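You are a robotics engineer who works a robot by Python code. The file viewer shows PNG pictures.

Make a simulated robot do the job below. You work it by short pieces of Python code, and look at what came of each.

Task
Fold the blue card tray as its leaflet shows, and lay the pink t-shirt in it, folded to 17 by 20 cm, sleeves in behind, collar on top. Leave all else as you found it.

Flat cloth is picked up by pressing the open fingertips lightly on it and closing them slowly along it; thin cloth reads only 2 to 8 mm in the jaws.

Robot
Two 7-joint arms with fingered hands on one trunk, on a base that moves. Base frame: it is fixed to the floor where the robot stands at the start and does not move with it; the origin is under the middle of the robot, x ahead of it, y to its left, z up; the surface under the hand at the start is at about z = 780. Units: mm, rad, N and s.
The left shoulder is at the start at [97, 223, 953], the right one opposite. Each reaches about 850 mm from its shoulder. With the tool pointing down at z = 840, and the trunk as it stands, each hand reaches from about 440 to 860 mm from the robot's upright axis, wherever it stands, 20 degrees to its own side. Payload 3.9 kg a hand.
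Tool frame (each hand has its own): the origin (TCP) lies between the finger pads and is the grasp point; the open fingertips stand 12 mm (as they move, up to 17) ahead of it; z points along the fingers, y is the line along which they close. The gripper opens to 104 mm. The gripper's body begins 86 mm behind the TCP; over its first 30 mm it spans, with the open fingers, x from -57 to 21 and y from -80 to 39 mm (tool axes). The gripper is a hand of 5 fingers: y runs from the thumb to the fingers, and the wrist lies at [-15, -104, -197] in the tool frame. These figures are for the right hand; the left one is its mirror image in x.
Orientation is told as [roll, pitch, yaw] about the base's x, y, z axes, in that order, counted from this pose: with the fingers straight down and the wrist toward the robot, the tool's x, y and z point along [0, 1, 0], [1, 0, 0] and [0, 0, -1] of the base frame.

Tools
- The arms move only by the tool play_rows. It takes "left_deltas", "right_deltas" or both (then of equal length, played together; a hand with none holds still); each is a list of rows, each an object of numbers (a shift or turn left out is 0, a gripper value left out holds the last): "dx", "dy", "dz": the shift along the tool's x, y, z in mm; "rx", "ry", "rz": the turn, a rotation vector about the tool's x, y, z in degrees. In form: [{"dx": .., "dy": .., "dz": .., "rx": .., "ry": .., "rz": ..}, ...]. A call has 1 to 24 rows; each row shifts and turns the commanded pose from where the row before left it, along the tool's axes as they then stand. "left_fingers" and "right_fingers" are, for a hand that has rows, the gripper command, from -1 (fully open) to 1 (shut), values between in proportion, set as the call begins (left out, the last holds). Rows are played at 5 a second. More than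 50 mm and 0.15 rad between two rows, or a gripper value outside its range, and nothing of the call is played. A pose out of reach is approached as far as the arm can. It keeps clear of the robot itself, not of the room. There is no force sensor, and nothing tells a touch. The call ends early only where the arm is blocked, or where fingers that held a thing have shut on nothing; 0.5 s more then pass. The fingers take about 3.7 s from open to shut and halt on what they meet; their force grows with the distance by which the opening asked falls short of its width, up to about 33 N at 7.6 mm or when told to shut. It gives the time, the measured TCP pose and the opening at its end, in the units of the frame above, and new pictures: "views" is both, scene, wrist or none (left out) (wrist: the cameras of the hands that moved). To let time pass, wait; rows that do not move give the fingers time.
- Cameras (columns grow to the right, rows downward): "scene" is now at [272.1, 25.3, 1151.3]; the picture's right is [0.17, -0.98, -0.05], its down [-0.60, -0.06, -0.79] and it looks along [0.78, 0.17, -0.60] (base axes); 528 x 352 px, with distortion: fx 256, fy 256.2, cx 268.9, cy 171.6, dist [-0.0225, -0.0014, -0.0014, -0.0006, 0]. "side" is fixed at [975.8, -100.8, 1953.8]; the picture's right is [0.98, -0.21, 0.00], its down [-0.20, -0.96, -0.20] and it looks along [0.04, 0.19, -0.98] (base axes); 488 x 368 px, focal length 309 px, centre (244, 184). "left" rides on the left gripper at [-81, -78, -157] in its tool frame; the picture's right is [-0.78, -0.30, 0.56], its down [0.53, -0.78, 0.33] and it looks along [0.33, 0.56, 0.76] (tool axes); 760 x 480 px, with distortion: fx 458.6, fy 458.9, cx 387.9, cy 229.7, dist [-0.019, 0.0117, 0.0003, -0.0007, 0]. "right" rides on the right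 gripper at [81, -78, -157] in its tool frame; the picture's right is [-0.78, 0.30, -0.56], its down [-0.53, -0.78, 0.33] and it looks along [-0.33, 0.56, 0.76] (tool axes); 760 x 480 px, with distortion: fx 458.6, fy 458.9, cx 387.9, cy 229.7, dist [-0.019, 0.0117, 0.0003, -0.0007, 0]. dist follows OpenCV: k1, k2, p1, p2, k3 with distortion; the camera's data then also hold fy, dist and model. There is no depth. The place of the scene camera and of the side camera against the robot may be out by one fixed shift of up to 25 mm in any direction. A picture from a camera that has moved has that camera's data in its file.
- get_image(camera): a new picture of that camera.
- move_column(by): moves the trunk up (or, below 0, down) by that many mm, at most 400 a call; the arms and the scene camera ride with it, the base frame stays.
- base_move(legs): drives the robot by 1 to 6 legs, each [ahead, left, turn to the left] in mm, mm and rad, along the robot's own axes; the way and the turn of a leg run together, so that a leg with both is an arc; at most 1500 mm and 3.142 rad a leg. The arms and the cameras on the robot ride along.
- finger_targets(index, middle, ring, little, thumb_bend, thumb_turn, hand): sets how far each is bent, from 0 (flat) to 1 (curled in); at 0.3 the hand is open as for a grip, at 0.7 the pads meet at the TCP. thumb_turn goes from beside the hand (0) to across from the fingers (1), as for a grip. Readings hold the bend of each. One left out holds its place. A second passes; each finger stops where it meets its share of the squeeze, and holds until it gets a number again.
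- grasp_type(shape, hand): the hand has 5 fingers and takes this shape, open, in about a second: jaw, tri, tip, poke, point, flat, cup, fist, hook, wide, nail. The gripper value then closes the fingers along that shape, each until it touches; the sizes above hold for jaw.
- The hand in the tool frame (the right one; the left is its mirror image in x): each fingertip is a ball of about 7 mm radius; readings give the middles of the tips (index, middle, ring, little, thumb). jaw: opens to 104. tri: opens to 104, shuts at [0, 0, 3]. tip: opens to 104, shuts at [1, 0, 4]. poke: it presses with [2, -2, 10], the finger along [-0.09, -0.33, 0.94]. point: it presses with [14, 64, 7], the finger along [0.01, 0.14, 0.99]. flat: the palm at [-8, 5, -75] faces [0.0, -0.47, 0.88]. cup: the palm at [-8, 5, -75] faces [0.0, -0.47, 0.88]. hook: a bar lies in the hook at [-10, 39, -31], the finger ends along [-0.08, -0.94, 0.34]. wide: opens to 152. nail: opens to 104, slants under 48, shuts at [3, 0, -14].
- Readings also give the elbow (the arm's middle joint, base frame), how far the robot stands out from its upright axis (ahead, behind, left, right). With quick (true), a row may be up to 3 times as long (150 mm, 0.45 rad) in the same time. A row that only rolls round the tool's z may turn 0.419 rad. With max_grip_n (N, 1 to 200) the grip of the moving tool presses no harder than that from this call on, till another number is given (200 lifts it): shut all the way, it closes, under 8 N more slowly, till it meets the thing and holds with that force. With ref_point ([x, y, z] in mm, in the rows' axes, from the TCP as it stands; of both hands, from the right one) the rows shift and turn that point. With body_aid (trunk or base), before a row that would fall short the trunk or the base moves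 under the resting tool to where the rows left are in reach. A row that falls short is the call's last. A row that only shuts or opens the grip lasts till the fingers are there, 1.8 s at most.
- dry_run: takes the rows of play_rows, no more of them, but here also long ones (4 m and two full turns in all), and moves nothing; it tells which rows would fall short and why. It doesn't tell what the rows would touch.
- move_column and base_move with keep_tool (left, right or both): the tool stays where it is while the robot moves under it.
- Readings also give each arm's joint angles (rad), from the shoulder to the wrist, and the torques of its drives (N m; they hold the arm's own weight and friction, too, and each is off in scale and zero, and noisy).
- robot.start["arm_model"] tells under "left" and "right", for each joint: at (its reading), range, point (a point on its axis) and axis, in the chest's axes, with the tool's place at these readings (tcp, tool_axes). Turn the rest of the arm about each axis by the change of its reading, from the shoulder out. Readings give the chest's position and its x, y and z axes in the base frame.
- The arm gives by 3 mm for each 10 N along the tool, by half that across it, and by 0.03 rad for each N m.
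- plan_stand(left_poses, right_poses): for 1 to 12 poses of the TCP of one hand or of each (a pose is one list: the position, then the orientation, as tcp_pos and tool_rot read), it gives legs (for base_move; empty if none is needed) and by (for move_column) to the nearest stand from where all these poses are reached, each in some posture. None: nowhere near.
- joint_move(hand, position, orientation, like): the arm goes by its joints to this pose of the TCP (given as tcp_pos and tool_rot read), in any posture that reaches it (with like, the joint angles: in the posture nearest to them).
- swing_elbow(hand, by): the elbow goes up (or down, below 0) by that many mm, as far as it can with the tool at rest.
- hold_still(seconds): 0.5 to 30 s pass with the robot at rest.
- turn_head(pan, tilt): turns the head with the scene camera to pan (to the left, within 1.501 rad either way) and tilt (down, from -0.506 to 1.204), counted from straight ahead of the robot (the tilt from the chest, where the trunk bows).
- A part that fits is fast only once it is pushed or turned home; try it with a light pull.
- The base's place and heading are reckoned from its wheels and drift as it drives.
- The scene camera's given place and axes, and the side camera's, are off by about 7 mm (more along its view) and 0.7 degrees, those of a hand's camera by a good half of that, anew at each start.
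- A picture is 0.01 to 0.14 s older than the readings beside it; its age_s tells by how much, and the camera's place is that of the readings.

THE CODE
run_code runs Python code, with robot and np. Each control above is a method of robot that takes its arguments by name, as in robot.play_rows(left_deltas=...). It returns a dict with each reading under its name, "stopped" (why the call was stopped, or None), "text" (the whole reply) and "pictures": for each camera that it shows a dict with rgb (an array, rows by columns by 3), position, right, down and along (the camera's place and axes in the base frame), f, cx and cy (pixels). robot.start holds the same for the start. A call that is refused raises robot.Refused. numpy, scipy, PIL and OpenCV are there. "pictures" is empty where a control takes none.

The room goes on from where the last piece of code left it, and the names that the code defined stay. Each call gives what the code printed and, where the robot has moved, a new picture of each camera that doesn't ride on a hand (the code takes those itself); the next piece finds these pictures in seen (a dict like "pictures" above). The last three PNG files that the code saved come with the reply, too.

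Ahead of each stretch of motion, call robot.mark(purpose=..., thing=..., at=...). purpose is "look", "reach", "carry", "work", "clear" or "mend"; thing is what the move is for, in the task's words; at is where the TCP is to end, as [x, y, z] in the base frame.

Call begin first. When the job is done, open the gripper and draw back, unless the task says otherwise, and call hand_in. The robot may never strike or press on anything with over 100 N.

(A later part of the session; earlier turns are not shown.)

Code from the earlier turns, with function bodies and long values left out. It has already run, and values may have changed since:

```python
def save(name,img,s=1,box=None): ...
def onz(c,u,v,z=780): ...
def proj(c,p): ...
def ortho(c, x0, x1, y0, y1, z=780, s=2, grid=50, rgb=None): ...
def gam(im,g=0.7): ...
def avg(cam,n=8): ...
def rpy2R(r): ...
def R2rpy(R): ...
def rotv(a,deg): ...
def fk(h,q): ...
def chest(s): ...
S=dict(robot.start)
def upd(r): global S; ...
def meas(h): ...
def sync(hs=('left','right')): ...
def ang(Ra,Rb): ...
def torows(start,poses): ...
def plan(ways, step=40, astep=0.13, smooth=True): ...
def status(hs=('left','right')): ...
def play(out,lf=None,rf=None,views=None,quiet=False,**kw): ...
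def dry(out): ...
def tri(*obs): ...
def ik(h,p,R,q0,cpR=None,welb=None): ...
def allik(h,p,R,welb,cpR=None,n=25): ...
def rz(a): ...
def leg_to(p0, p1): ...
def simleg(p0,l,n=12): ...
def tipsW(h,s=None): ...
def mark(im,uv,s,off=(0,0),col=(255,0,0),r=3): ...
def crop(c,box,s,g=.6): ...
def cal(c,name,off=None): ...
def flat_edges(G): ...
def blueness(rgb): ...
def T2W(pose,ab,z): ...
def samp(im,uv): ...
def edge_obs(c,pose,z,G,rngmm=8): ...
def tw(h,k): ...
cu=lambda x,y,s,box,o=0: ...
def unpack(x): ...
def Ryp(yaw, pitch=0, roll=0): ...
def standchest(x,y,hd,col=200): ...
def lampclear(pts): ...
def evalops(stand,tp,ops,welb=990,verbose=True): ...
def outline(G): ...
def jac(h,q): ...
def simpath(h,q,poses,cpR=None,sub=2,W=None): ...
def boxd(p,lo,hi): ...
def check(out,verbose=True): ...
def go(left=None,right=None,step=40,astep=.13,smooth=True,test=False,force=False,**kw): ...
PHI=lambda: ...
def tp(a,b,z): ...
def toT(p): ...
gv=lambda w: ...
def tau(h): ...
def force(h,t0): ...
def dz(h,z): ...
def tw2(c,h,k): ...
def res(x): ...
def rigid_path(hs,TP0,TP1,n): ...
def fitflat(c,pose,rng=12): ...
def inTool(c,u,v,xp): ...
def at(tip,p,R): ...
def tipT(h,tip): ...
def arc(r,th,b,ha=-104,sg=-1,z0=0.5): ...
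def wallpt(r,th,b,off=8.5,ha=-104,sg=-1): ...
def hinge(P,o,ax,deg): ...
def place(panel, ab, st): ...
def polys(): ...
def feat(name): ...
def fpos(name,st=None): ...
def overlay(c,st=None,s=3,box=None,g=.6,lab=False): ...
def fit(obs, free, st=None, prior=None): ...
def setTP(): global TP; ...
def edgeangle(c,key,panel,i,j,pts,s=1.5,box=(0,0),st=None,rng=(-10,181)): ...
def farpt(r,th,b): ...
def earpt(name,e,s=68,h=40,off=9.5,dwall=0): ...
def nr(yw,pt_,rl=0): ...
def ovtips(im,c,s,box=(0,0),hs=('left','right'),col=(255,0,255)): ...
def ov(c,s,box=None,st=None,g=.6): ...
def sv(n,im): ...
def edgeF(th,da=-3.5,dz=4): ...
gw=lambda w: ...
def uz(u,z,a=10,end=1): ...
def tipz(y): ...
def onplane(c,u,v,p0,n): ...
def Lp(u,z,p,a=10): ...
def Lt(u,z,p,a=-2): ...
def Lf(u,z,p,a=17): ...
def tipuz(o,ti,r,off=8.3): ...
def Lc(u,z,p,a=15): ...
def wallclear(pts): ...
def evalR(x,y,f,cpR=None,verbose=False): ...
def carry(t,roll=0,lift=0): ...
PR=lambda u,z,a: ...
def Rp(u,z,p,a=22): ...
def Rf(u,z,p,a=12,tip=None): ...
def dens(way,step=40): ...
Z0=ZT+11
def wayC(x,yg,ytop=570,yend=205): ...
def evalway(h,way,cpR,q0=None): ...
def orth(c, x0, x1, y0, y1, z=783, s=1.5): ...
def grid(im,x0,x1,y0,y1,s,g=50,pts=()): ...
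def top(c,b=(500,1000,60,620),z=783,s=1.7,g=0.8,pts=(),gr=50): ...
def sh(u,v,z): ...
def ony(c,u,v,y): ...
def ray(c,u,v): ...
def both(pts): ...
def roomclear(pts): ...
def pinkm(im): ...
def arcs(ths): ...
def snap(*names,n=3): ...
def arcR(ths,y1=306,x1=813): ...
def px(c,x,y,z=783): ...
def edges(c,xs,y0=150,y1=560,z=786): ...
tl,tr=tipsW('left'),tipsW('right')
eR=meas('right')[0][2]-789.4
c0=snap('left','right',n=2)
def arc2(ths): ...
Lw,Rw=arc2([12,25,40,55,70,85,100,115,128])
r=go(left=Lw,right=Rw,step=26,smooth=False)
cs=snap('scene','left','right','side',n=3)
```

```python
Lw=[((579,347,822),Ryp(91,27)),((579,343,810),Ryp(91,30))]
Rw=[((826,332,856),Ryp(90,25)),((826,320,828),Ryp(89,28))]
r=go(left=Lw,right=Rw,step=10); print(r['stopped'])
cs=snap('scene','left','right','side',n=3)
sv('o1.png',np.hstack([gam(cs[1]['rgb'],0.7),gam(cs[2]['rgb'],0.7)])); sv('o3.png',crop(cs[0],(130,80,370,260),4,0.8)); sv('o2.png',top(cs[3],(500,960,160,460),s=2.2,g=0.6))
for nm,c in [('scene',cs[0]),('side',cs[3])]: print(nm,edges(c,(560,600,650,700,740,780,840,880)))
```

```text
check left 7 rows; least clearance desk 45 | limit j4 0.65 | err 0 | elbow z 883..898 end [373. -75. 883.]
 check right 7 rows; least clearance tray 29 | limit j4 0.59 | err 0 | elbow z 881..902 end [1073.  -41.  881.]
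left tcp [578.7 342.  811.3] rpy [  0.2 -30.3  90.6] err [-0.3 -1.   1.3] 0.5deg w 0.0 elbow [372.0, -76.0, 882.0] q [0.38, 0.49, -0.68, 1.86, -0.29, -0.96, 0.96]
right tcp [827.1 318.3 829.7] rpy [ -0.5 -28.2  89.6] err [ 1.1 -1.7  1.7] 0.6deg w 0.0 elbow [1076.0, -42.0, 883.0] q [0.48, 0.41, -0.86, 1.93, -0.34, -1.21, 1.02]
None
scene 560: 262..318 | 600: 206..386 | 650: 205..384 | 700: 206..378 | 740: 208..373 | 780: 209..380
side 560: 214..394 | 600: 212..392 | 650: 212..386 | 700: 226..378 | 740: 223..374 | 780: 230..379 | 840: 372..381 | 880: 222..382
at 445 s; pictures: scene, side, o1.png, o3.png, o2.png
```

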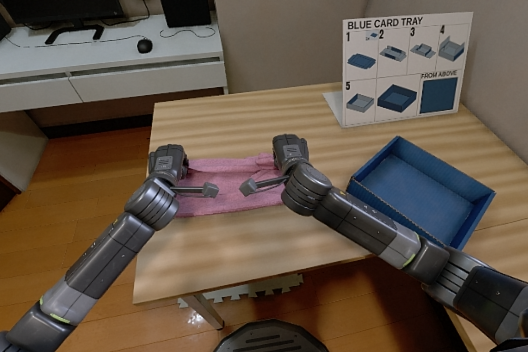

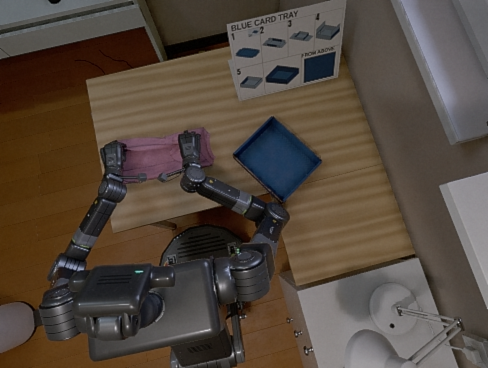

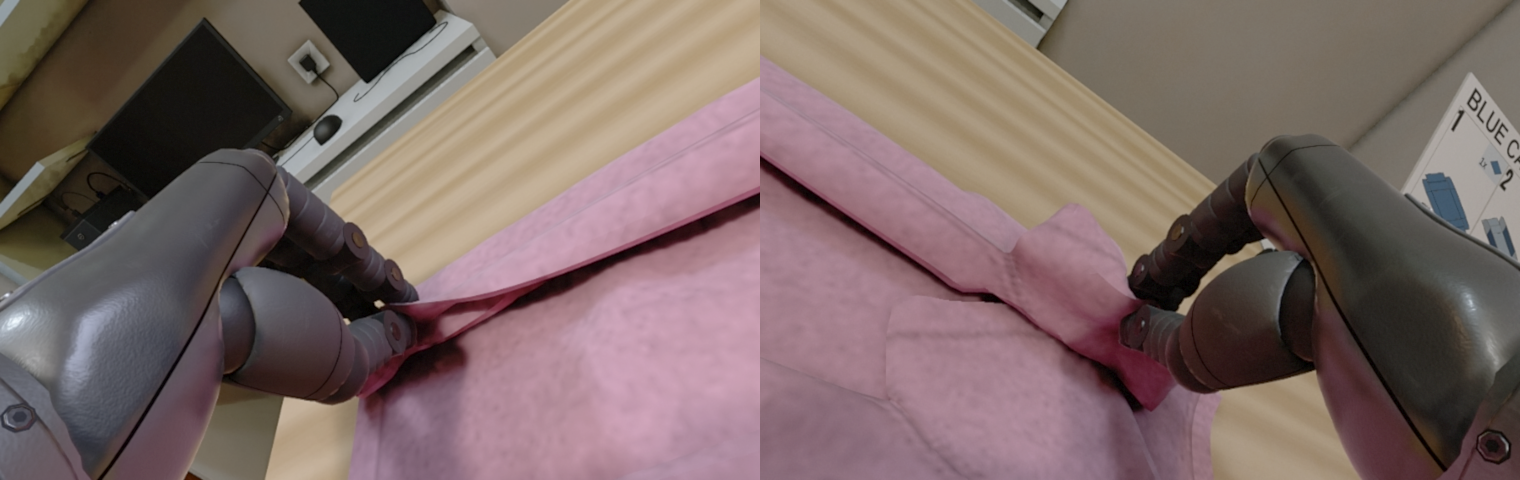

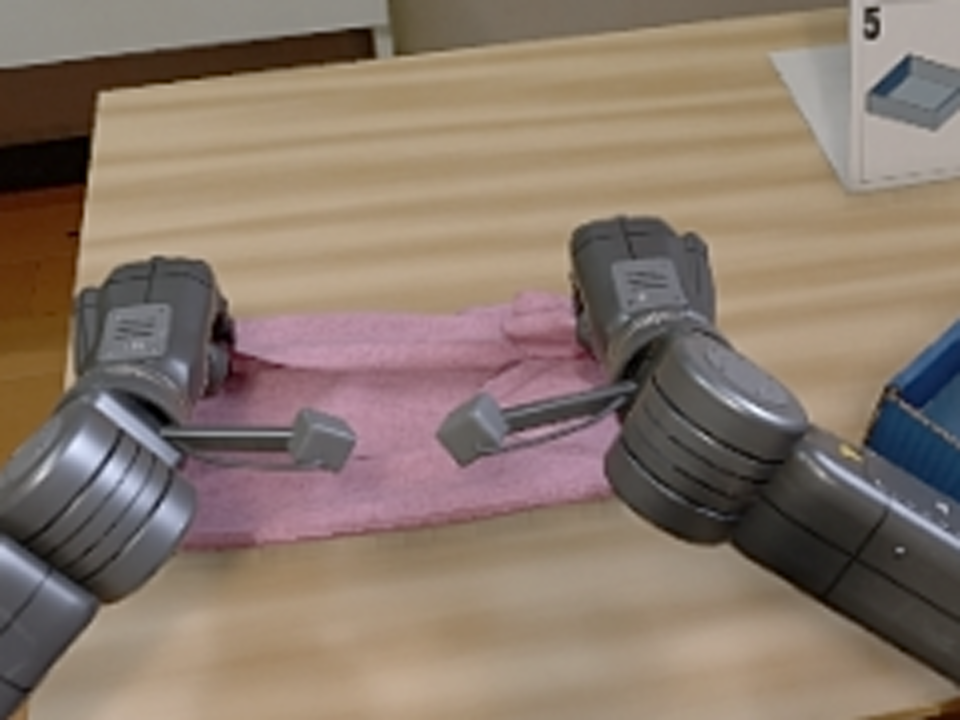

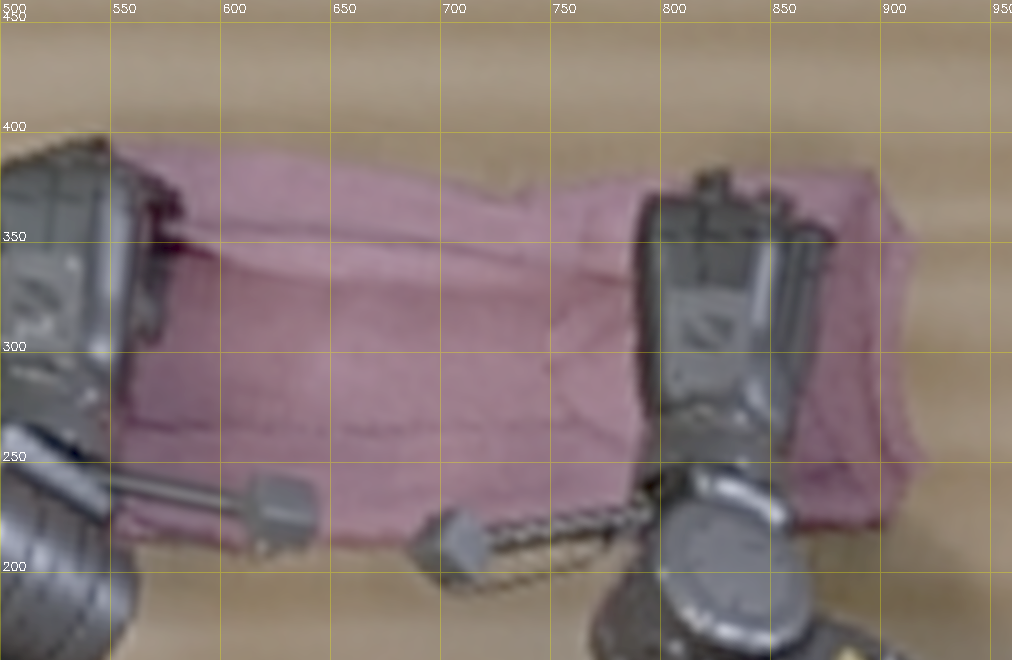

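```python
Lw=[((579,334,804),Ryp(91,28))]
Rw=[((825,300,811),Ryp(92,28))]
r=go(left=Lw,right=Rw,step=7); print(r['stopped'])
cs=snap('scene','left','right','side',n=3)
sv('o1.png',np.hstack([gam(cs[1]['rgb'],0.7),gam(cs[2]['rgb'],0.7)])); sv('o2.png',top(cs[3],(500,960,160,460),s=2.2,g=0.6))
for nm,c in [('scene',cs[0]),('side',cs[3])]: print(nm,edges(c,(560,600,650,700,740,780,840,880)))
```

```text
check left 4 rows; least clearance desk 45 | limit j4 0.65 | err 0 | elbow z 883..883 end [372. -78. 883.]
 check right 4 rows; least clearance desk 25 | limit j4 0.57 | err 0 | elbow z 879..881 end [1088.  -58.  879.]
left tcp [579.1 333.4 805.5] rpy [ -0.1 -28.6  90.8] err [ 0.1 -0.6  1.5] 0.6deg w 0.0 elbow [370.0, -79.0, 882.0] q [0.37, 0.49, -0.68, 1.88, -0.27, -0.98, 0.95]
right tcp [826.2 298.9 811.6] rpy [ -0.6 -28.1  92.1] err [ 1.2 -1.1  0.6] 0.6deg w 0.0 elbow [1088.0, -60.0, 879.0] q [0.42, 0.44, -0.87, 1.96, -0.36, -1.15, 1.03]
None
scene 560: 256..306 | 600: 206..386 | 650: 205..377 | 700: 206..371 | 740: 240..369 | 780: 212..372 | 840: 261..276
side 560: 244..390 | 600: 214..388 | 650: 212..378 | 700: 210..373 | 740: 212..371 | 780: 213..374 | 840: 344..379 | 880: 222..382
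at 450 s; pictures: scene, side, o1.png, o2.png
```

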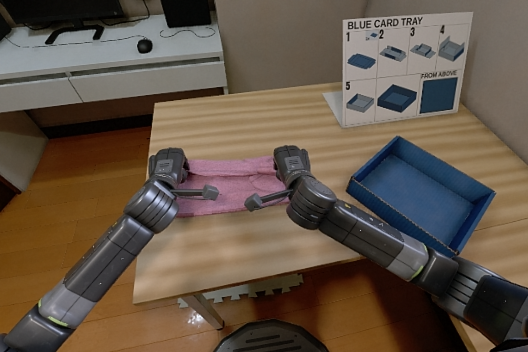

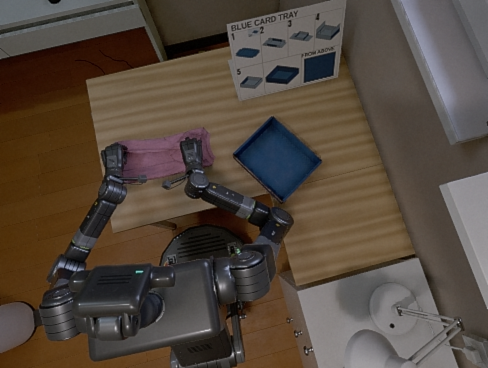

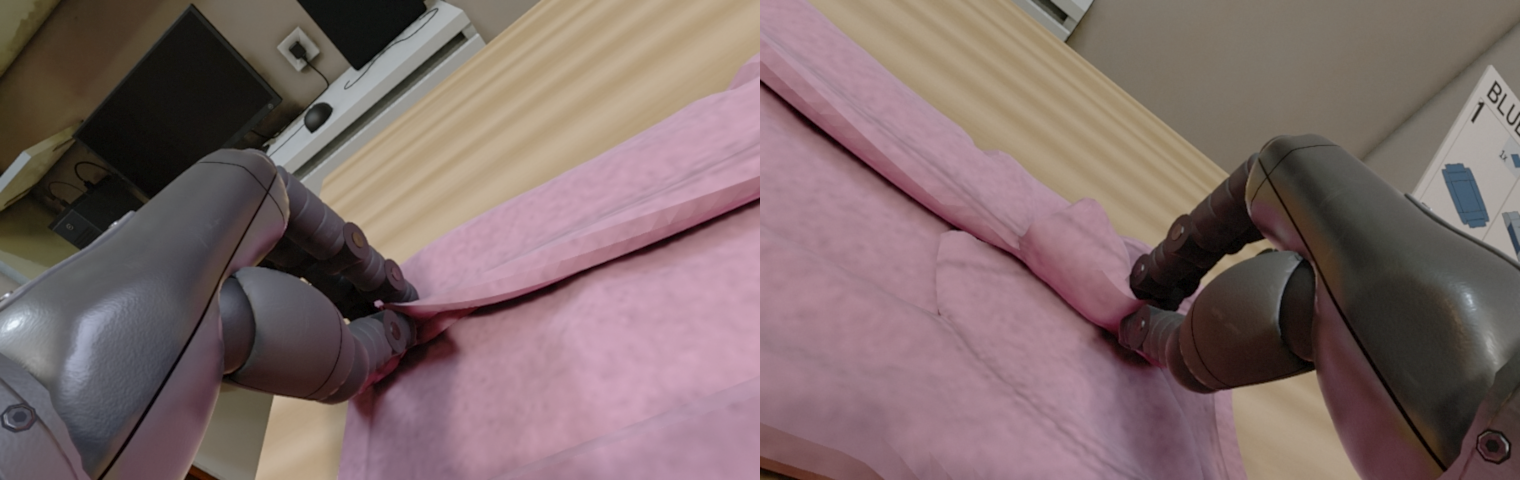

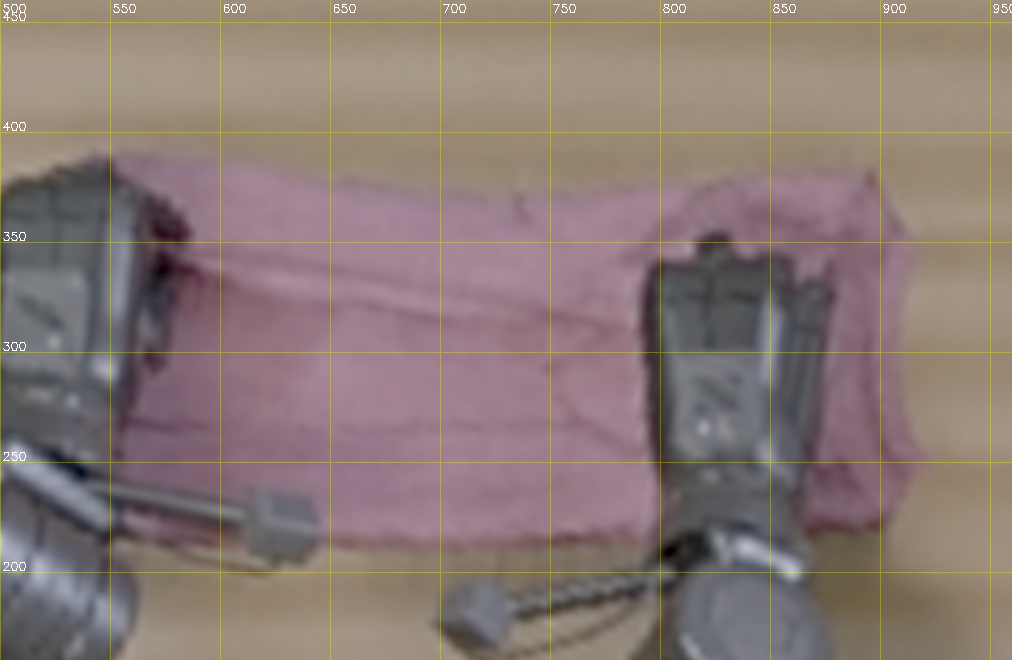

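```python
status()
robot.mark(purpose='work',thing='pink t-shirt, let go and brush the folded side flat',at=[815,245,816])
Lw=[((579,317,807),Ryp(91,14)),((578,296,809),Ryp(91,9)),((574,292,865),Ryp(90,4))]
Rw=[((824,282,815),Ryp(92,14)),((815,245,816),Ryp(92,8)),((822,256,875),Ryp(92,3))]
r=go(left=Lw,right=Rw,step=[3.4,8,20],lf=gv(34),rf=gv(34),smooth=False); print(r['stopped'])
cs=snap('scene','left','right','side',n=4)
sv('o1.png',np.hstack([gam(cs[1]['rgb'],0.7),gam(cs[2]['rgb'],0.7)])); sv('o3.png',crop(cs[0],(130,100,370,260),4,0.8)); sv('o2.png',top(cs[3],(500,960,160,460),s=2.2,g=0.6))
for nm,c in [('scene',cs[0]),('side',cs[3])]: print(nm,edges(c,(560,600,650,700,740,780,840,880)))
```

```text
left tcp [579.1 333.4 805.5] rpy [ -0.1 -28.6  90.8] err [ 0.1 -0.6  1.5] 0.6deg w 0.0 elbow [370.0, -79.0, 882.0] q [0.37, 0.49, -0.68, 1.88, -0.27, -0.98, 0.95]
right tcp [826.2 298.9 811.6] rpy [ -0.6 -28.1  92.1] err [ 1.2 -1.1  0.6] 0.6deg w 0.0 elbow [1088.0, -60.0, 879.0] q [0.42, 0.44, -0.87, 1.96, -0.36, -1.15, 1.03]
 check left 15 rows; least clearance desk 51 | limit j6 0.45 | err 0 | elbow z 886..922 end [364. -16. 922.]
 check right 15 rows; least clearance desk 26 | limit j6 0.27 | err 0 | elbow z 880..906 end [1060.    7.  906.]
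left tcp [574.2 291.5 866.1] rpy [-0.2 -4.3 89.7] err [ 0.2 -0.5  1.1] 0.4deg w 34.8 elbow [362.0, -16.0, 921.0] q [0.62, 0.52, -0.62, 2.01, 0.32, -1.56, 0.73]
right tcp [822.3 254.8 875.5] rpy [-0.3 -3.1 92.3] err [ 0.3 -1.2  0.5] 0.4deg w 33.8 elbow [1063.0, 7.0, 909.0] q [0.65, 0.36, -0.75, 2.08, 0.21, -1.74, 0.81]
None
scene 560: 209..379 | 600: 206..380 | 650: 206..373 | 700: 206..372 | 740: 207..362 | 780: 209..374 | 840: 212..284 | 880: 218..360
side 560: 214..386 | 600: 212..384 | 650: 212..378 | 700: 210..375 | 740: 212..373 | 780: 356..376 | 840: 364..380 | 880: 226..382
at 454 s; pictures: scene, side, o1.png, o3.png, o2.png
```

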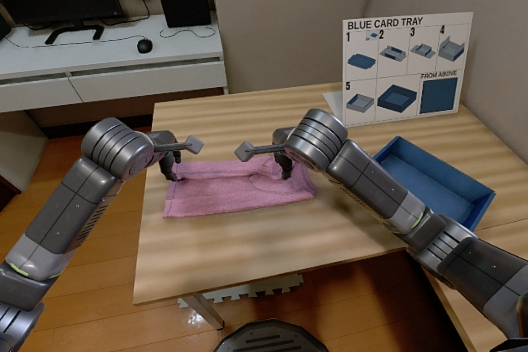

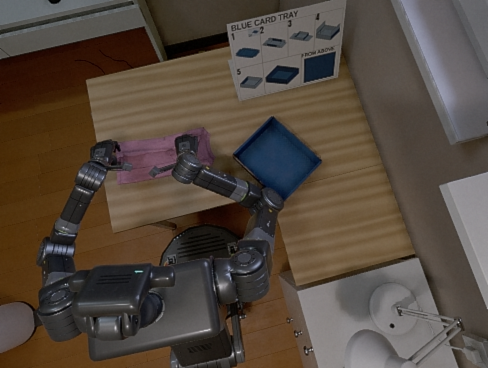

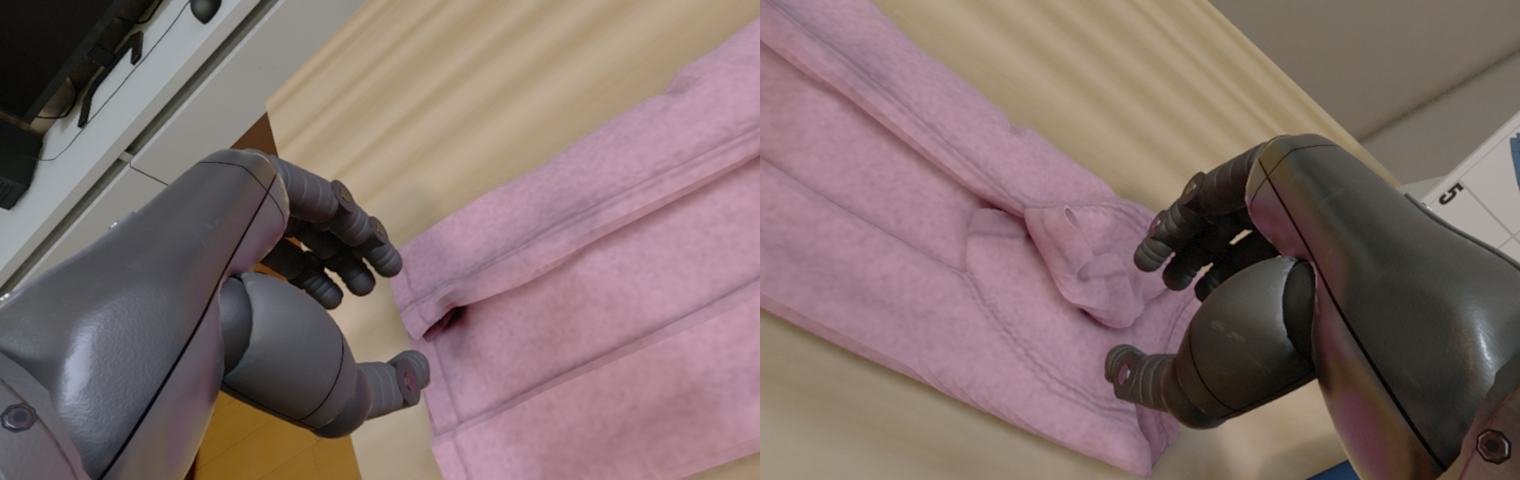

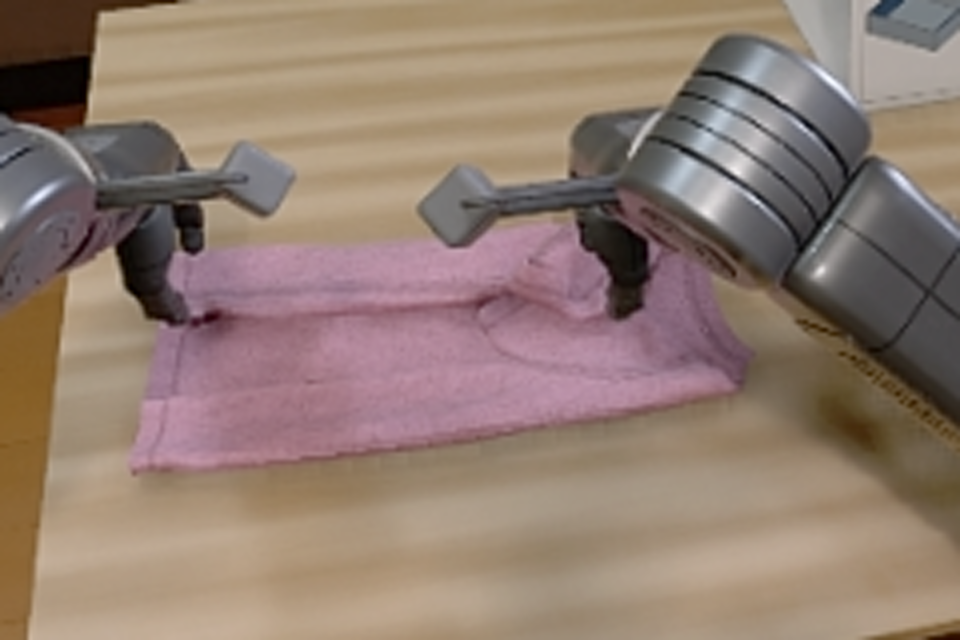

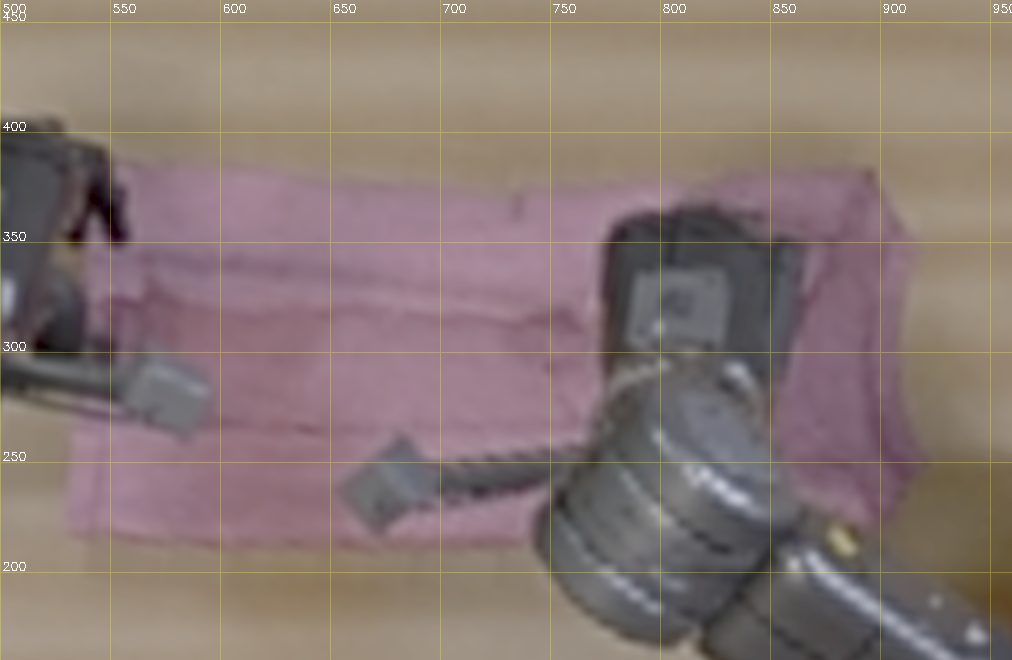

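```python
print('cuff corner',tri((cs[2],307,208),(cs[0],262.5,166.2)))
sv('o1.png',top(cs[1],(510,700,190,410),z=792,s=4,g=0.6,gr=20)); sv('o2.png',top(cs[2],(700,930,190,410),z=795,s=4,g=0.6,gr=20))
qL=np.array(S['left_joint angles']); qR=np.array(S['right_joint angles'])
def hemway(yl,yr,yawL,yawR):
    def w(y,yaw,sg):
        return [((560,y,Z0+70),Ryp(yaw,0)),((560,y,Z0),Ryp(yaw,0)),((600,y,Z0+100),Ryp(yaw,0)),((720,y,Z0+155),Ryp(yaw,0)),((830,y,Z0+90),Ryp(yaw,-8*sg)),((865,y,Z0+25),Ryp(yaw,-12*sg)),((880,y,Z0+80),Ryp(yaw,0)),((735,y,Z0+70),Ryp(yaw,0)),((735,y,Z0),Ryp(yaw,0)),((860,y,Z0+290),Ryp(yaw,0))]
    return w(yl,yawL,1),w(yr,yawR,-1)
for bx,by,col in [(738,-207,180),(700,-195,180),(700,-195,140),(680,-185,160),(738,-190,140)]:
    cpR=standchest(bx,by,90,col); print(bx,by,col)
    for yl,yr,a,b in [(228,355,0,180),(228,355,15,165),(228,355,25,160),(355,228,15,165),(355,228,25,160)]:
        wl,wr=hemway(yl,yr,a,b)
        print('   ',yl,a,b,'L',evalway('left',wl,cpR)[0],' R',evalway('right',wr,cpR)[0])
```

```text
cuff corner (array([788.5, 340.3, 782.3]), array([1.7, 1.7]))
738 -207 180
    228 0 180 L err 0 lim j6 0.30@48/49 j4 1.31..1.79 desk 76 lamp 599  R err 134 lim j2 0.00@0/49 j4 0.03..1.19 tray 99 lamp 213
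    228 15 165 L err 0 lim j6 0.33@48/49 j4 1.38..1.91 desk 79 lamp 599  R err 0 lim j2 0.05@3/49 j4 0.45..1.32 tray 37 lamp 213
    228 25 160 L err 0 lim j6 0.32@48/49 j4 1.43..1.98 desk 81 lamp 599  R err 0 lim j2 0.09@3/49 j4 0.57..1.38 tray 35 lamp 213
    355 15 165 L err 0 lim j2 0.12@23/49 j4 0.56..1.31 desk 105 lamp 599  R err 0 lim j6 0.22@48/49 j4 1.33..1.91 tray 32 lamp 209
    355 25 160 L err 0 lim j2 0.16@23/49 j4 0.67..1.41 desk 100 lamp 599  R err 0 lim j6 0.24@48/49 j4 1.36..1.95 tray 30 lamp 207
700 -195 180
    228 0 180 L err 0 lim j2 0.25@48/49 j4 1.23..1.83 desk 79 lamp 639  R err 0 lim j6 0.05@48/49 j4 0.52..1.23 tray 51 lamp 249
    228 15 165 L err 0 lim j2 0.28@48/49 j4 1.31..1.94 desk 81 lamp 639  R err 0 lim j6 0.19@48/49 j4 0.80..1.39 tray 41 lamp 249
    228 25 160 L err 0 lim j2 0.28@48/49 j4 1.35..2.01 desk 83 lamp 626  R err 0 lim j6 0.23@48/49 j4 0.87..1.45 tray 39 lamp 249
    355 15 165 L err 0 lim j2 0.01@23/49 j4 0.41..1.37 desk 105 lamp 634  R err 0 lim j6 0.23@48/49 j4 1.49..1.97 tray 38 lamp 233
    355 25 160 L err 0 lim j2 0.06@23/49 j4 0.56..1.46 desk 101 lamp 637  R err 0 lim j6 0.25@48/49 j4 1.52..2.01 tray 37 lamp 230
700 -195 140
    228 0 180 L err 0 lim j2 0.24@48/49 j4 1.35..1.92 desk 55 lamp 645  R err 0 lim j6 0.00@48/49 j4 0.81..1.32 tray 16 lamp 261
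    228 15 165 L err 0 lim j2 0.26@48/49 j4 1.42..2.03 desk 60 lamp 643  R err 0 lim j6 0.12@48/49 j4 1.01..1.49 tray 4 lamp 261
    228 25 160 L err 0 lim j2 0.26@48/49 j4 1.46..2.09 desk 62 lamp 626  R err 0 lim j6 0.15@48/49 j4 1.06..1.55 tray 2 lamp 261
    355 15 165 L err 0 lim j2 0.11@23/49 j4 0.71..1.47 desk 72 lamp 645  R err 0 lim j6 0.12@48/49 j4 1.61..2.05 tray 0 lamp 255
    355 25 160 L err 0 lim j2 0.13@23/49 j4 0.80..1.56 desk 71 lamp 645  R err 0 lim j6 0.13@48/49 j4 1.64..2.09 tray -1 lamp 252
680 -185 160
    228 0 180 L err 0 lim j2 0.20@48/49 j4 1.27..1.91 desk 69 lamp 656  R err 0 lim j6 0.02@48/49 j4 0.86..1.34 tray 35 lamp 276
    228 15 165 L err 0 lim j2 0.22@48/49 j4 1.34..2.02 desk 72 lamp 643  R err 0 lim j6 0.15@48/49 j4 1.05..1.50 tray 26 lamp 276
    228 25 160 L err 0 lim j2 0.22@48/49 j4 1.38..2.09 desk 73 lamp 626  R err 0 lim j6 0.18@48/49 j4 1.10..1.55 tray 25 lamp 276
    355 15 165 L err 0 lim j2 0.02@23/49 j4 0.55..1.47 desk 89 lamp 661  R err 0 lim j6 0.18@48/49 j4 1.64..2.05 tray 22 lamp 255
    355 25 160 L err 0 lim j2 0.06@23/49 j4 0.66..1.55 desk 87 lamp 663  R err 0 lim j6 0.20@48/49 j4 1.67..2.09 tray 21 lamp 250
738 -190 140
    228 0 180 L err 0 lim j6 0.25@48/49 j4 1.49..1.94 desk 49 lamp 612  R err 0 lim j6 0.01@48/49 j4 0.66..1.34 tray 2 lamp 239
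    228 15 165 L err 0 lim j6 0.26@48/49 j4 1.56..2.05 desk 56 lamp 612  R err 0 lim j6 0.13@48/49 j4 0.90..1.52 tray -9 lamp 239
    228 25 160 L err 0 lim j6 0.24@48/49 j4 1.60..2.12 desk 60 lamp 612  R err 0 lim j6 0.16@48/49 j4 0.95..1.57 tray -11 lamp 239
    355 15 165 L err 0 lim j2 0.24@23/49 j4 0.93..1.50 desk 63 lamp 612  R err 0 lim j6 0.11@48/49 j4 1.52..2.06 tray -16 lamp 239
    355 25 160 L err 0 lim j2 0.26@23/49 j4 1.00..1.58 desk 63 lamp 612  R err 0 lim j6 0.12@48/49 j4 1.55..2.11 tray -17 lamp 238
at 454 s; pictures: o1.png, o2.png
```

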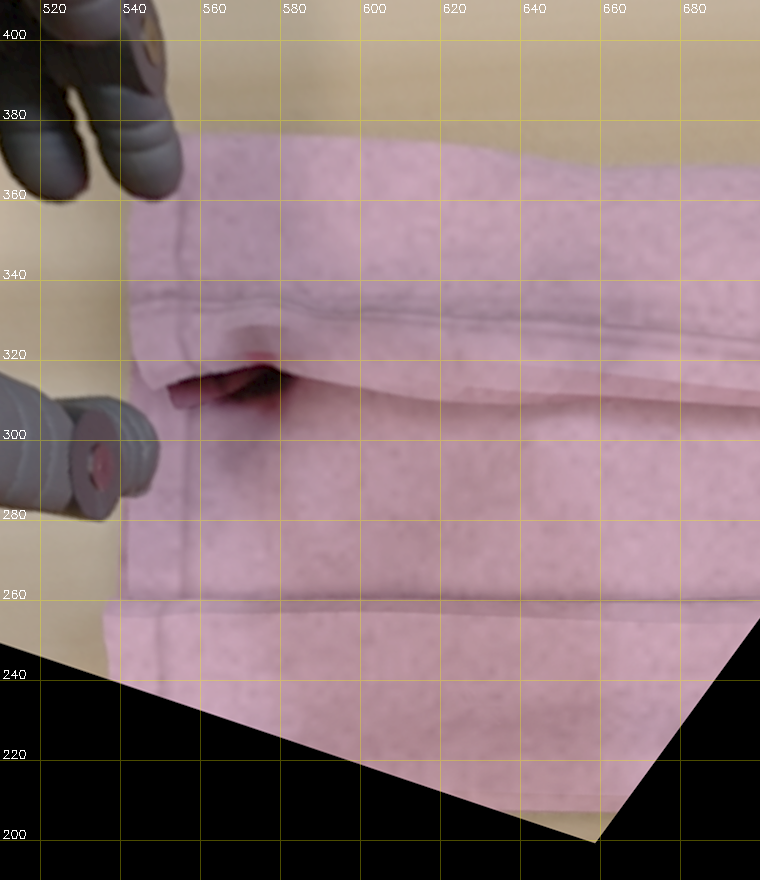

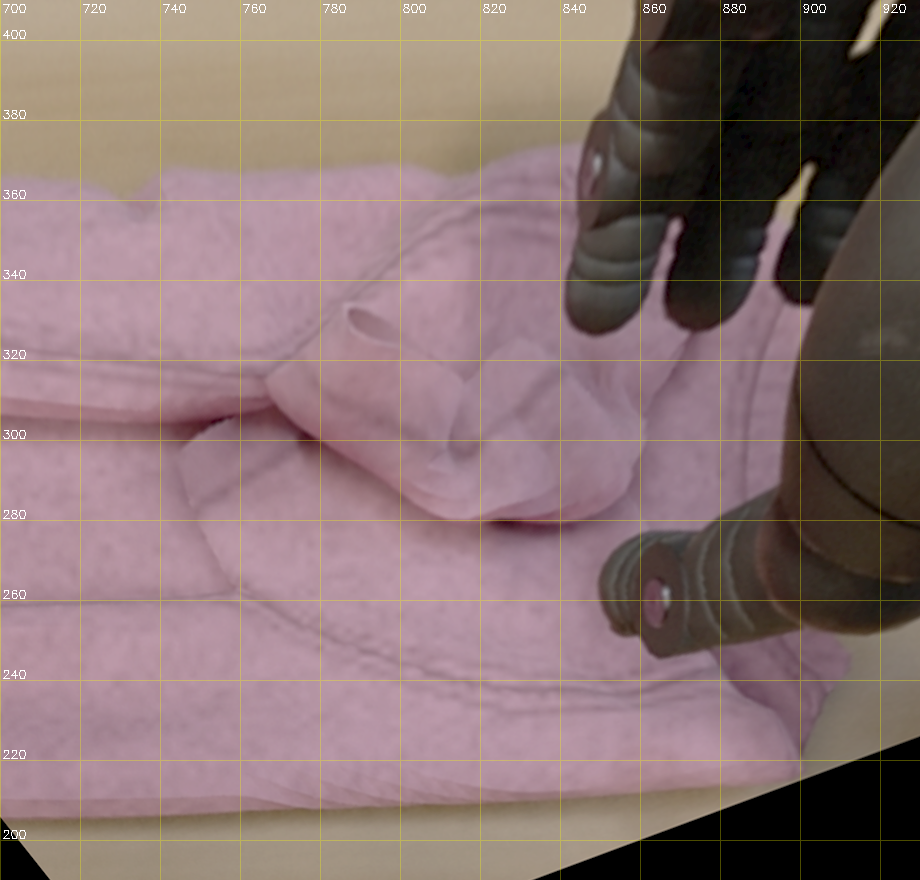

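```python
PH=35.1
def trayway(a,yaw,sg):
    return [(tp(a,85,300),Ryp(yaw,0)),(tp(a,85,215),Ryp(yaw,0)),(tp(a,-70,50),Ryp(yaw,-10*(sg<0))),(tp(a,-70,130),Ryp(yaw,0))]
for bx,by,hd,col in [(790,-195,55,180),(790,-195,45,180),(790,-195,35,180),(770,-150,45,180),(770,-150,35,180),(790,-195,62,180)]:
    cpR=standchest(bx,by,hd,col); print(bx,by,hd,col)
    for al,ar,d in [(-62,55,10),(-62,55,20),(55,-62,10),(55,-62,20)]:
        print('   ',al,d,'L',evalway('left',trayway(al,PH-90+d,1),cpR)[0],' R',evalway('right',trayway(ar,PH+90-d,-1),cpR)[0])
```

```text
790 -195 55 180
    -62 10 L err 0 lim j6 0.11@0/19 j4 1.35..1.46 desk 91 lamp 483  R err 0 lim j6 0.40@0/19 j4 1.11..1.54 lamp 77 lamp 77
    -62 20 L err 0 lim j6 0.18@0/19 j4 1.44..1.55 desk 85 lamp 474  R err 0 lim j6 0.42@0/19 j4 1.20..1.62 lamp 73 lamp 73
    55 10 L err 0 lim j2 0.00@14/19 j4 0.26..0.61 tray 123 lamp 488  R err 0 lim j6 0.31@0/19 j4 1.62..2.02 lamp 61 lamp 61
    55 20 L err 0 lim j2 0.12@14/19 j4 0.62..0.81 tray 113 lamp 515  R err 0 lim j6 0.29@0/19 j4 1.67..2.08 lamp 58 lamp 58
790 -195 45 180
    -62 10 L err 0 lim j6 0.10@0/19 j4 1.54..1.65 desk 77 lamp 483  R err 0 lim j2 0.27@0/19 j4 0.82..1.33 lamp 78 lamp 78
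    -62 20 L err 0 lim j6 0.17@0/19 j4 1.62..1.73 desk 74 lamp 474  R err 0 lim j2 0.30@0/19 j4 0.94..1.42 lamp 74 lamp 74
    55 10 L err 0 lim j6 0.16@0/19 j4 0.82..0.98 tray 96 lamp 532  R err 0 lim j6 0.36@0/19 j4 1.44..1.86 lamp 64 lamp 64
    55 20 L err 0 lim j6 0.23@0/19 j4 0.97..1.11 tray 90 lamp 525  R err 0 lim j6 0.35@0/19 j4 1.50..1.92 lamp 61 lamp 61
790 -195 35 180
    -62 10 L err 0 lim j6 0.10@0/19 j4 1.71..1.82 desk 68 lamp 483  R err 10 lim j2 0.00@0/19 j4 0.20..1.09 lamp 34 lamp 34
    -62 20 L err 0 lim j6 0.16@0/19 j4 1.78..1.89 desk 67 lamp 474  R err 0 lim j2 0.02@0/19 j4 0.56..1.20 lamp 85 lamp 85
    55 10 L err 0 lim j6 0.12@0/19 j4 1.12..1.24 tray 75 lamp 536  R err 0 lim j2 0.17@0/19 j4 1.25..1.69 drawer 68 lamp 74
    55 20 L err 0 lim j6 0.20@0/19 j4 1.23..1.35 tray 72 lamp 525  R err 0 lim j2 0.18@0/19 j4 1.32..1.76 drawer 68 lamp 71
770 -150 45 180
    -62 10 L err 0 lim j6 0.14@0/19 j4 1.53..1.69 desk 79 lamp 483  R err 0 lim j6 0.39@0/19 j4 1.07..1.44 lamp 106 lamp 106
    -62 20 L err 0 lim j6 0.20@0/19 j4 1.61..1.77 desk 76 lamp 474  R err 0 lim j6 0.42@0/19 j4 1.16..1.53 lamp 101 lamp 101
    55 10 L err 0 lim j6 0.19@0/19 j4 0.83..1.06 tray 95 lamp 536  R err 0 lim j6 0.31@0/19 j4 1.61..1.96 drawer 65 lamp 85
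    55 20 L err 0 lim j6 0.26@0/19 j4 0.97..1.18 tray 88 lamp 525  R err 0 lim j6 0.30@0/19 j4 1.67..2.02 drawer 66 lamp 80
770 -150 35 180
    -62 10 L err 0 lim j6 0.14@0/19 j4 1.70..1.86 desk 69 lamp 483  R err 0 lim j2 0.16@0/19 j4 0.75..1.22 lamp 113 lamp 113
    -62 20 L err 0 lim j6 0.19@0/19 j4 1.77..1.94 desk 68 lamp 474  R err 0 lim j2 0.20@0/19 j4 0.89..1.33 lamp 107 lamp 107
    55 10 L err 0 lim j6 0.16@0/19 j4 1.12..1.30 tray 75 lamp 536  R err 0 lim j2 0.30@0/19 j4 1.44..1.79 drawer 65 lamp 93
    55 20 L err 0 lim j6 0.23@0/19 j4 1.22..1.40 tray 73 lamp 525  R err 0 lim j2 0.31@0/19 j4 1.51..1.86 drawer 65 lamp 89
790 -195 62 180
    -62 10 L err 0 lim j6 0.11@0/19 j4 1.20..1.32 tray 101 lamp 483  R err 0 lim j6 0.36@0/19 j4 1.28..1.66 lamp 80 lamp 80
    -62 20 L err 0 lim j6 0.19@0/19 j4 1.31..1.42 desk 95 lamp 474  R err 0 lim j6 0.38@0/19 j4 1.36..1.74 lamp 75 lamp 75
    55 10 L err 148 lim j2 0.00@0/19 j4 0.03..0.63 tray 107 lamp 495  R err 0 lim j6 0.28@0/19 j4 1.74..2.12 lamp 61 lamp 61
    55 20 L err 801 lim j4 0.00@3/19 j4 0.03..2.01 tray 205 lamp 485  R err 0 lim j6 0.25@0/19 j4 1.79..2.18 lamp 59 lamp 59
at 454 s; pictures: none, as the robot has not moved
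```

```python
RLh=Ryp(14,0.5); RRh=Ryp(165,0.5)
Lw=[((558,240,858),Ryp(40,2)),((560,226,845),RLh),((562,227,820),RLh)]
Rw=[((690,335,880),Ryp(140,2)),((580,352,850),RRh),((571,352,820),RRh)]
r=go(left=Lw,right=Rw,step=[35,30,15],test=True); print(r['text'][:400])
```

```text
check left 14 rows; least clearance desk 121 | limit j4 0.47 | err 0 | elbow z 927..974 end [296. -37. 966.]
 check right 14 rows; least clearance tray 35 | limit j2 0.15 | err 0 | elbow z 915..1025 end [ 864.  101. 1023.]
dry: every row is in reach
left fingertips at the last pose, as now bent (base frame): [[587.0, 226.0, 817.0], [583.0, 243.0, 817.0], [580.0, 259.0, 821.0], [577.0, 274.0, 833.0], [538.0, 220.0, 817.0]]
right fingertips at the last pose, as now bent (base frame): [[547.0, 351.0, 816.0], [551.0, 367.0, 816.0], [554.0, 384.0, 820.0], [556.0, 399.0, 832.0], [595.0, 344.0, 817.0]]
every row is in reach
left fingertips at the last pose, as now bent (base frame): [[587.0, 226.0, 817.0], [583.0, 243.0, 817.0], [580.0, 259.0, 821.0], [577.0, 274.0, 833.0], [538.0, 220.0, 817.0]]
right fingertips at the last pose, as now bent (base frame): [[547.0, 351.0, 816.0], [551.0, 367.0, 816.0], [554.0, 384.0, 820.0], [556.0, 399.0, 832.0], [595.0, 344.0, 817.0]]
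at 454 s; pictures: scene, side
```

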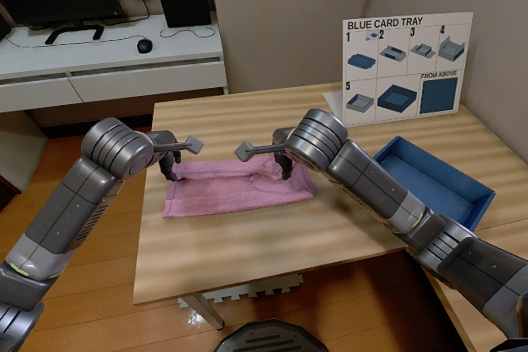

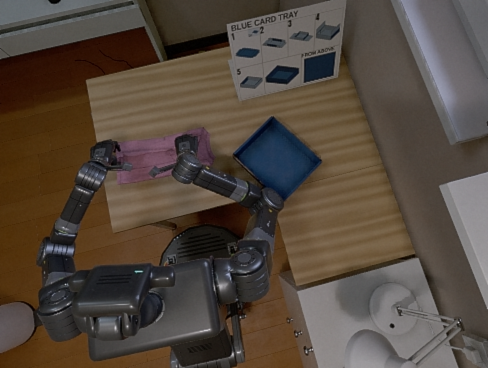

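```python
HS=[(81,-78,-157,24),(45,-88,-172,10),(-15,-104,-197,52),(-15,-55,-150,36),(0,-10,-108,24),(-35,-10,-108,24),(0,-45,-40,14),(3,-55,-85,23),(0,-25,0,9)]
for x in (8,-11,-29,-46): HS+=[(x,25,0 if x>-40 else -12,9),(x,36,-42,12),(x,22,-85,16)]
HS=np.array(HS,float)
def hsph(h,p,R):
    P=HS[:,:3]*([1,1,1] if h=='right' else [-1,1,1]); return np.array(p,float)+P@R.T,HS[:,3]
def hgap(pl,pr):
    a,ra=hsph('left',*pl); b,rb=hsph('right',*pr)
    return (np.linalg.norm(a[:,None]-b[None],axis=2)-ra[:,None]-rb[None]).min()
def gaps(Lw,Rw,**k):
    out=plan({'left':Lw,'right':Rw},k.get('step',30),0.13,True)
    return [int(hgap(a,b)) for a,b in zip(out['left'],out['right'])]
g=gaps(Lw,Rw,step=[35,30,15]); print(g)
if min(g)>12:
    robot.mark(purpose='reach',thing='pink t-shirt, both hem corners',at=[571,352,791])
    r=go(left=Lw,right=Rw,step=[35,30,15],lf=gv(40),rf=gv(40)); print(r['stopped'])
    cs=snap('scene','left','right','side',n=3)
    tl,tr=tipsW('left'),tipsW('right'); print(np.round(tl,1)[[0,1,4]],np.round(tr,1)[[0,1,4]])
    sv('o1.png',np.hstack([gam(cs[1]['rgb'],0.7),gam(cs[2]['rgb'],0.7)]))
    sv('o2.png',np.hstack([top(cs[1],(500,640,170,300),z=792,s=4.5,pts=tl,gr=20,g=0.6),top(cs[2],(500,640,280,410),z=792,s=4.5,pts=tr,gr=20,g=0.6)]))
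```

```text
[54, 65, 80, 96, 111, 104, 92, 68, 49, 42, 41, 39, 37, 36]
 check left 14 rows; least clearance desk 121 | limit j4 0.47 | err 0 | elbow z 927..974 end [296. -37. 966.]
 check right 14 rows; least clearance tray 35 | limit j2 0.15 | err 0 | elbow z 915..1025 end [ 864.  101. 1023.]
left tcp [561.2 226.6 820.4] rpy [ 0.2 -0.7 14.1] err [-0.8 -0.4  0.4] 0.3deg w 40.0 elbow [294.0, -38.0, 964.0] q [0.64, 0.77, -0.66, 1.79, 1.38, -1.28, -0.72]
right tcp [570.5 350.5 819.5] rpy [ -0.2  -0.3 165.2] err [-0.5 -1.5 -0.5] 0.3deg w 38.5 elbow [882.0, 112.0, 1035.0] q [1.2, -0.18, -1.13, 0.7, 1.28, -1.0, -0.63]
None
[[588.1 228.2 816.9]
 [584.8 243.3 816.1]
 [533.5 219.9 817. ]] [[542.2 352.5 816.1]
 [546.9 367.6 816.1]
 [597.7 342.6 815.9]]
at 458 s; pictures: scene, side, o1.png, o2.png
```

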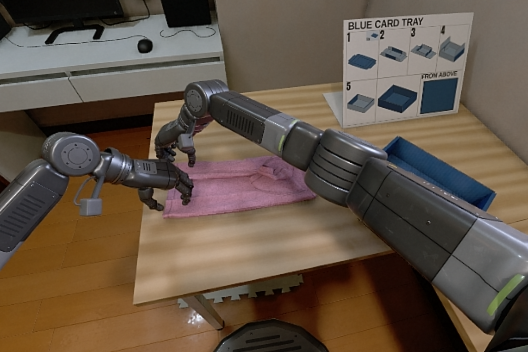

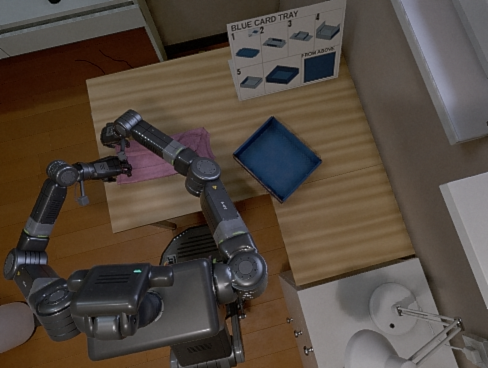

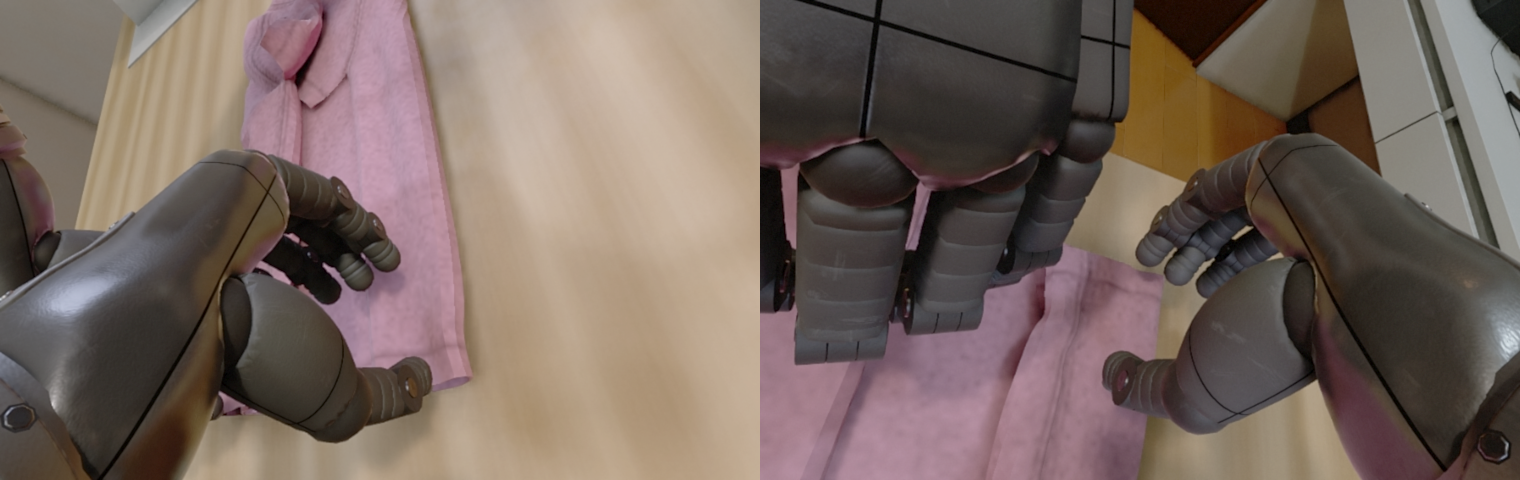

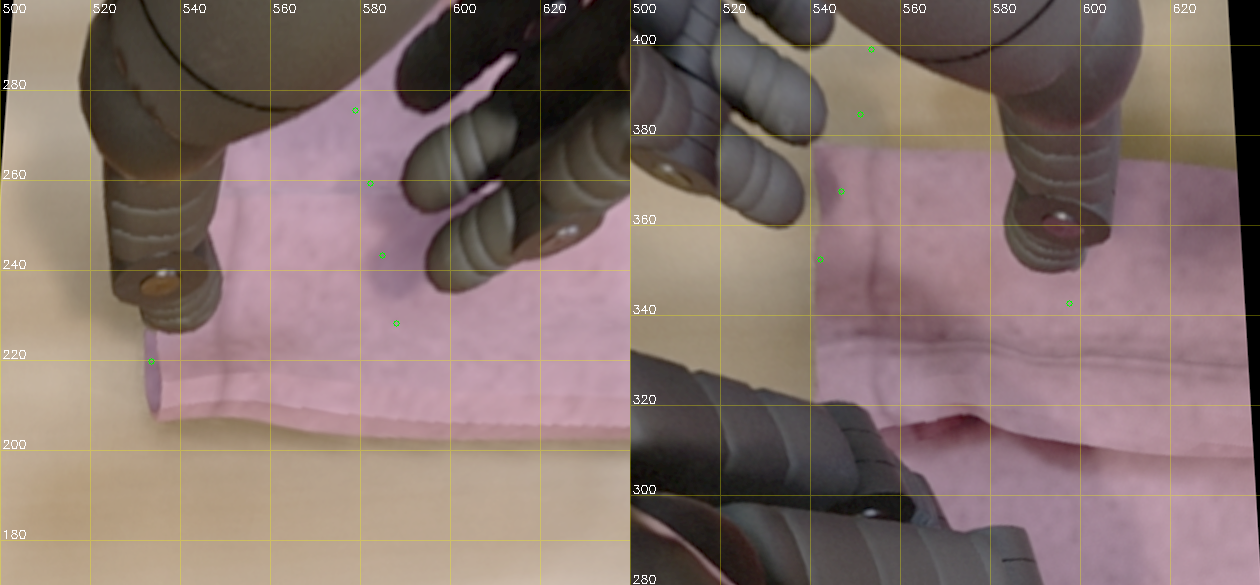

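```python
sv('o1.png',crop(cs[1],(200,0,440,160),4.5,0.6))
print(cs[1]['position'].round(0))
for u,v in [(273,18),(290,78),(322,15),(312,107)]:
    o,d=ray(cs[1],u,v); print((u,v),[ (o+d*(x-o[0])/d[0]).round(0).tolist() for x in (750,770,790,810)])
```

```text
[502. 126. 979.]
(273, 18) [[750.0, 267.0, 854.0], [770.0, 279.0, 844.0], [790.0, 290.0, 834.0], [810.0, 302.0, 824.0]]
(290, 78) [[750.0, 293.0, 814.0], [770.0, 307.0, 800.0], [790.0, 320.0, 787.0], [810.0, 334.0, 774.0]]
(322, 15) [[750.0, 243.0, 837.0], [770.0, 253.0, 826.0], [790.0, 262.0, 814.0], [810.0, 271.0, 803.0]]
(312, 107) [[750.0, 301.0, 783.0], [770.0, 315.0, 767.0], [790.0, 329.0, 751.0], [810.0, 344.0, 736.0]]
at 458 s; pictures: o1.png
```

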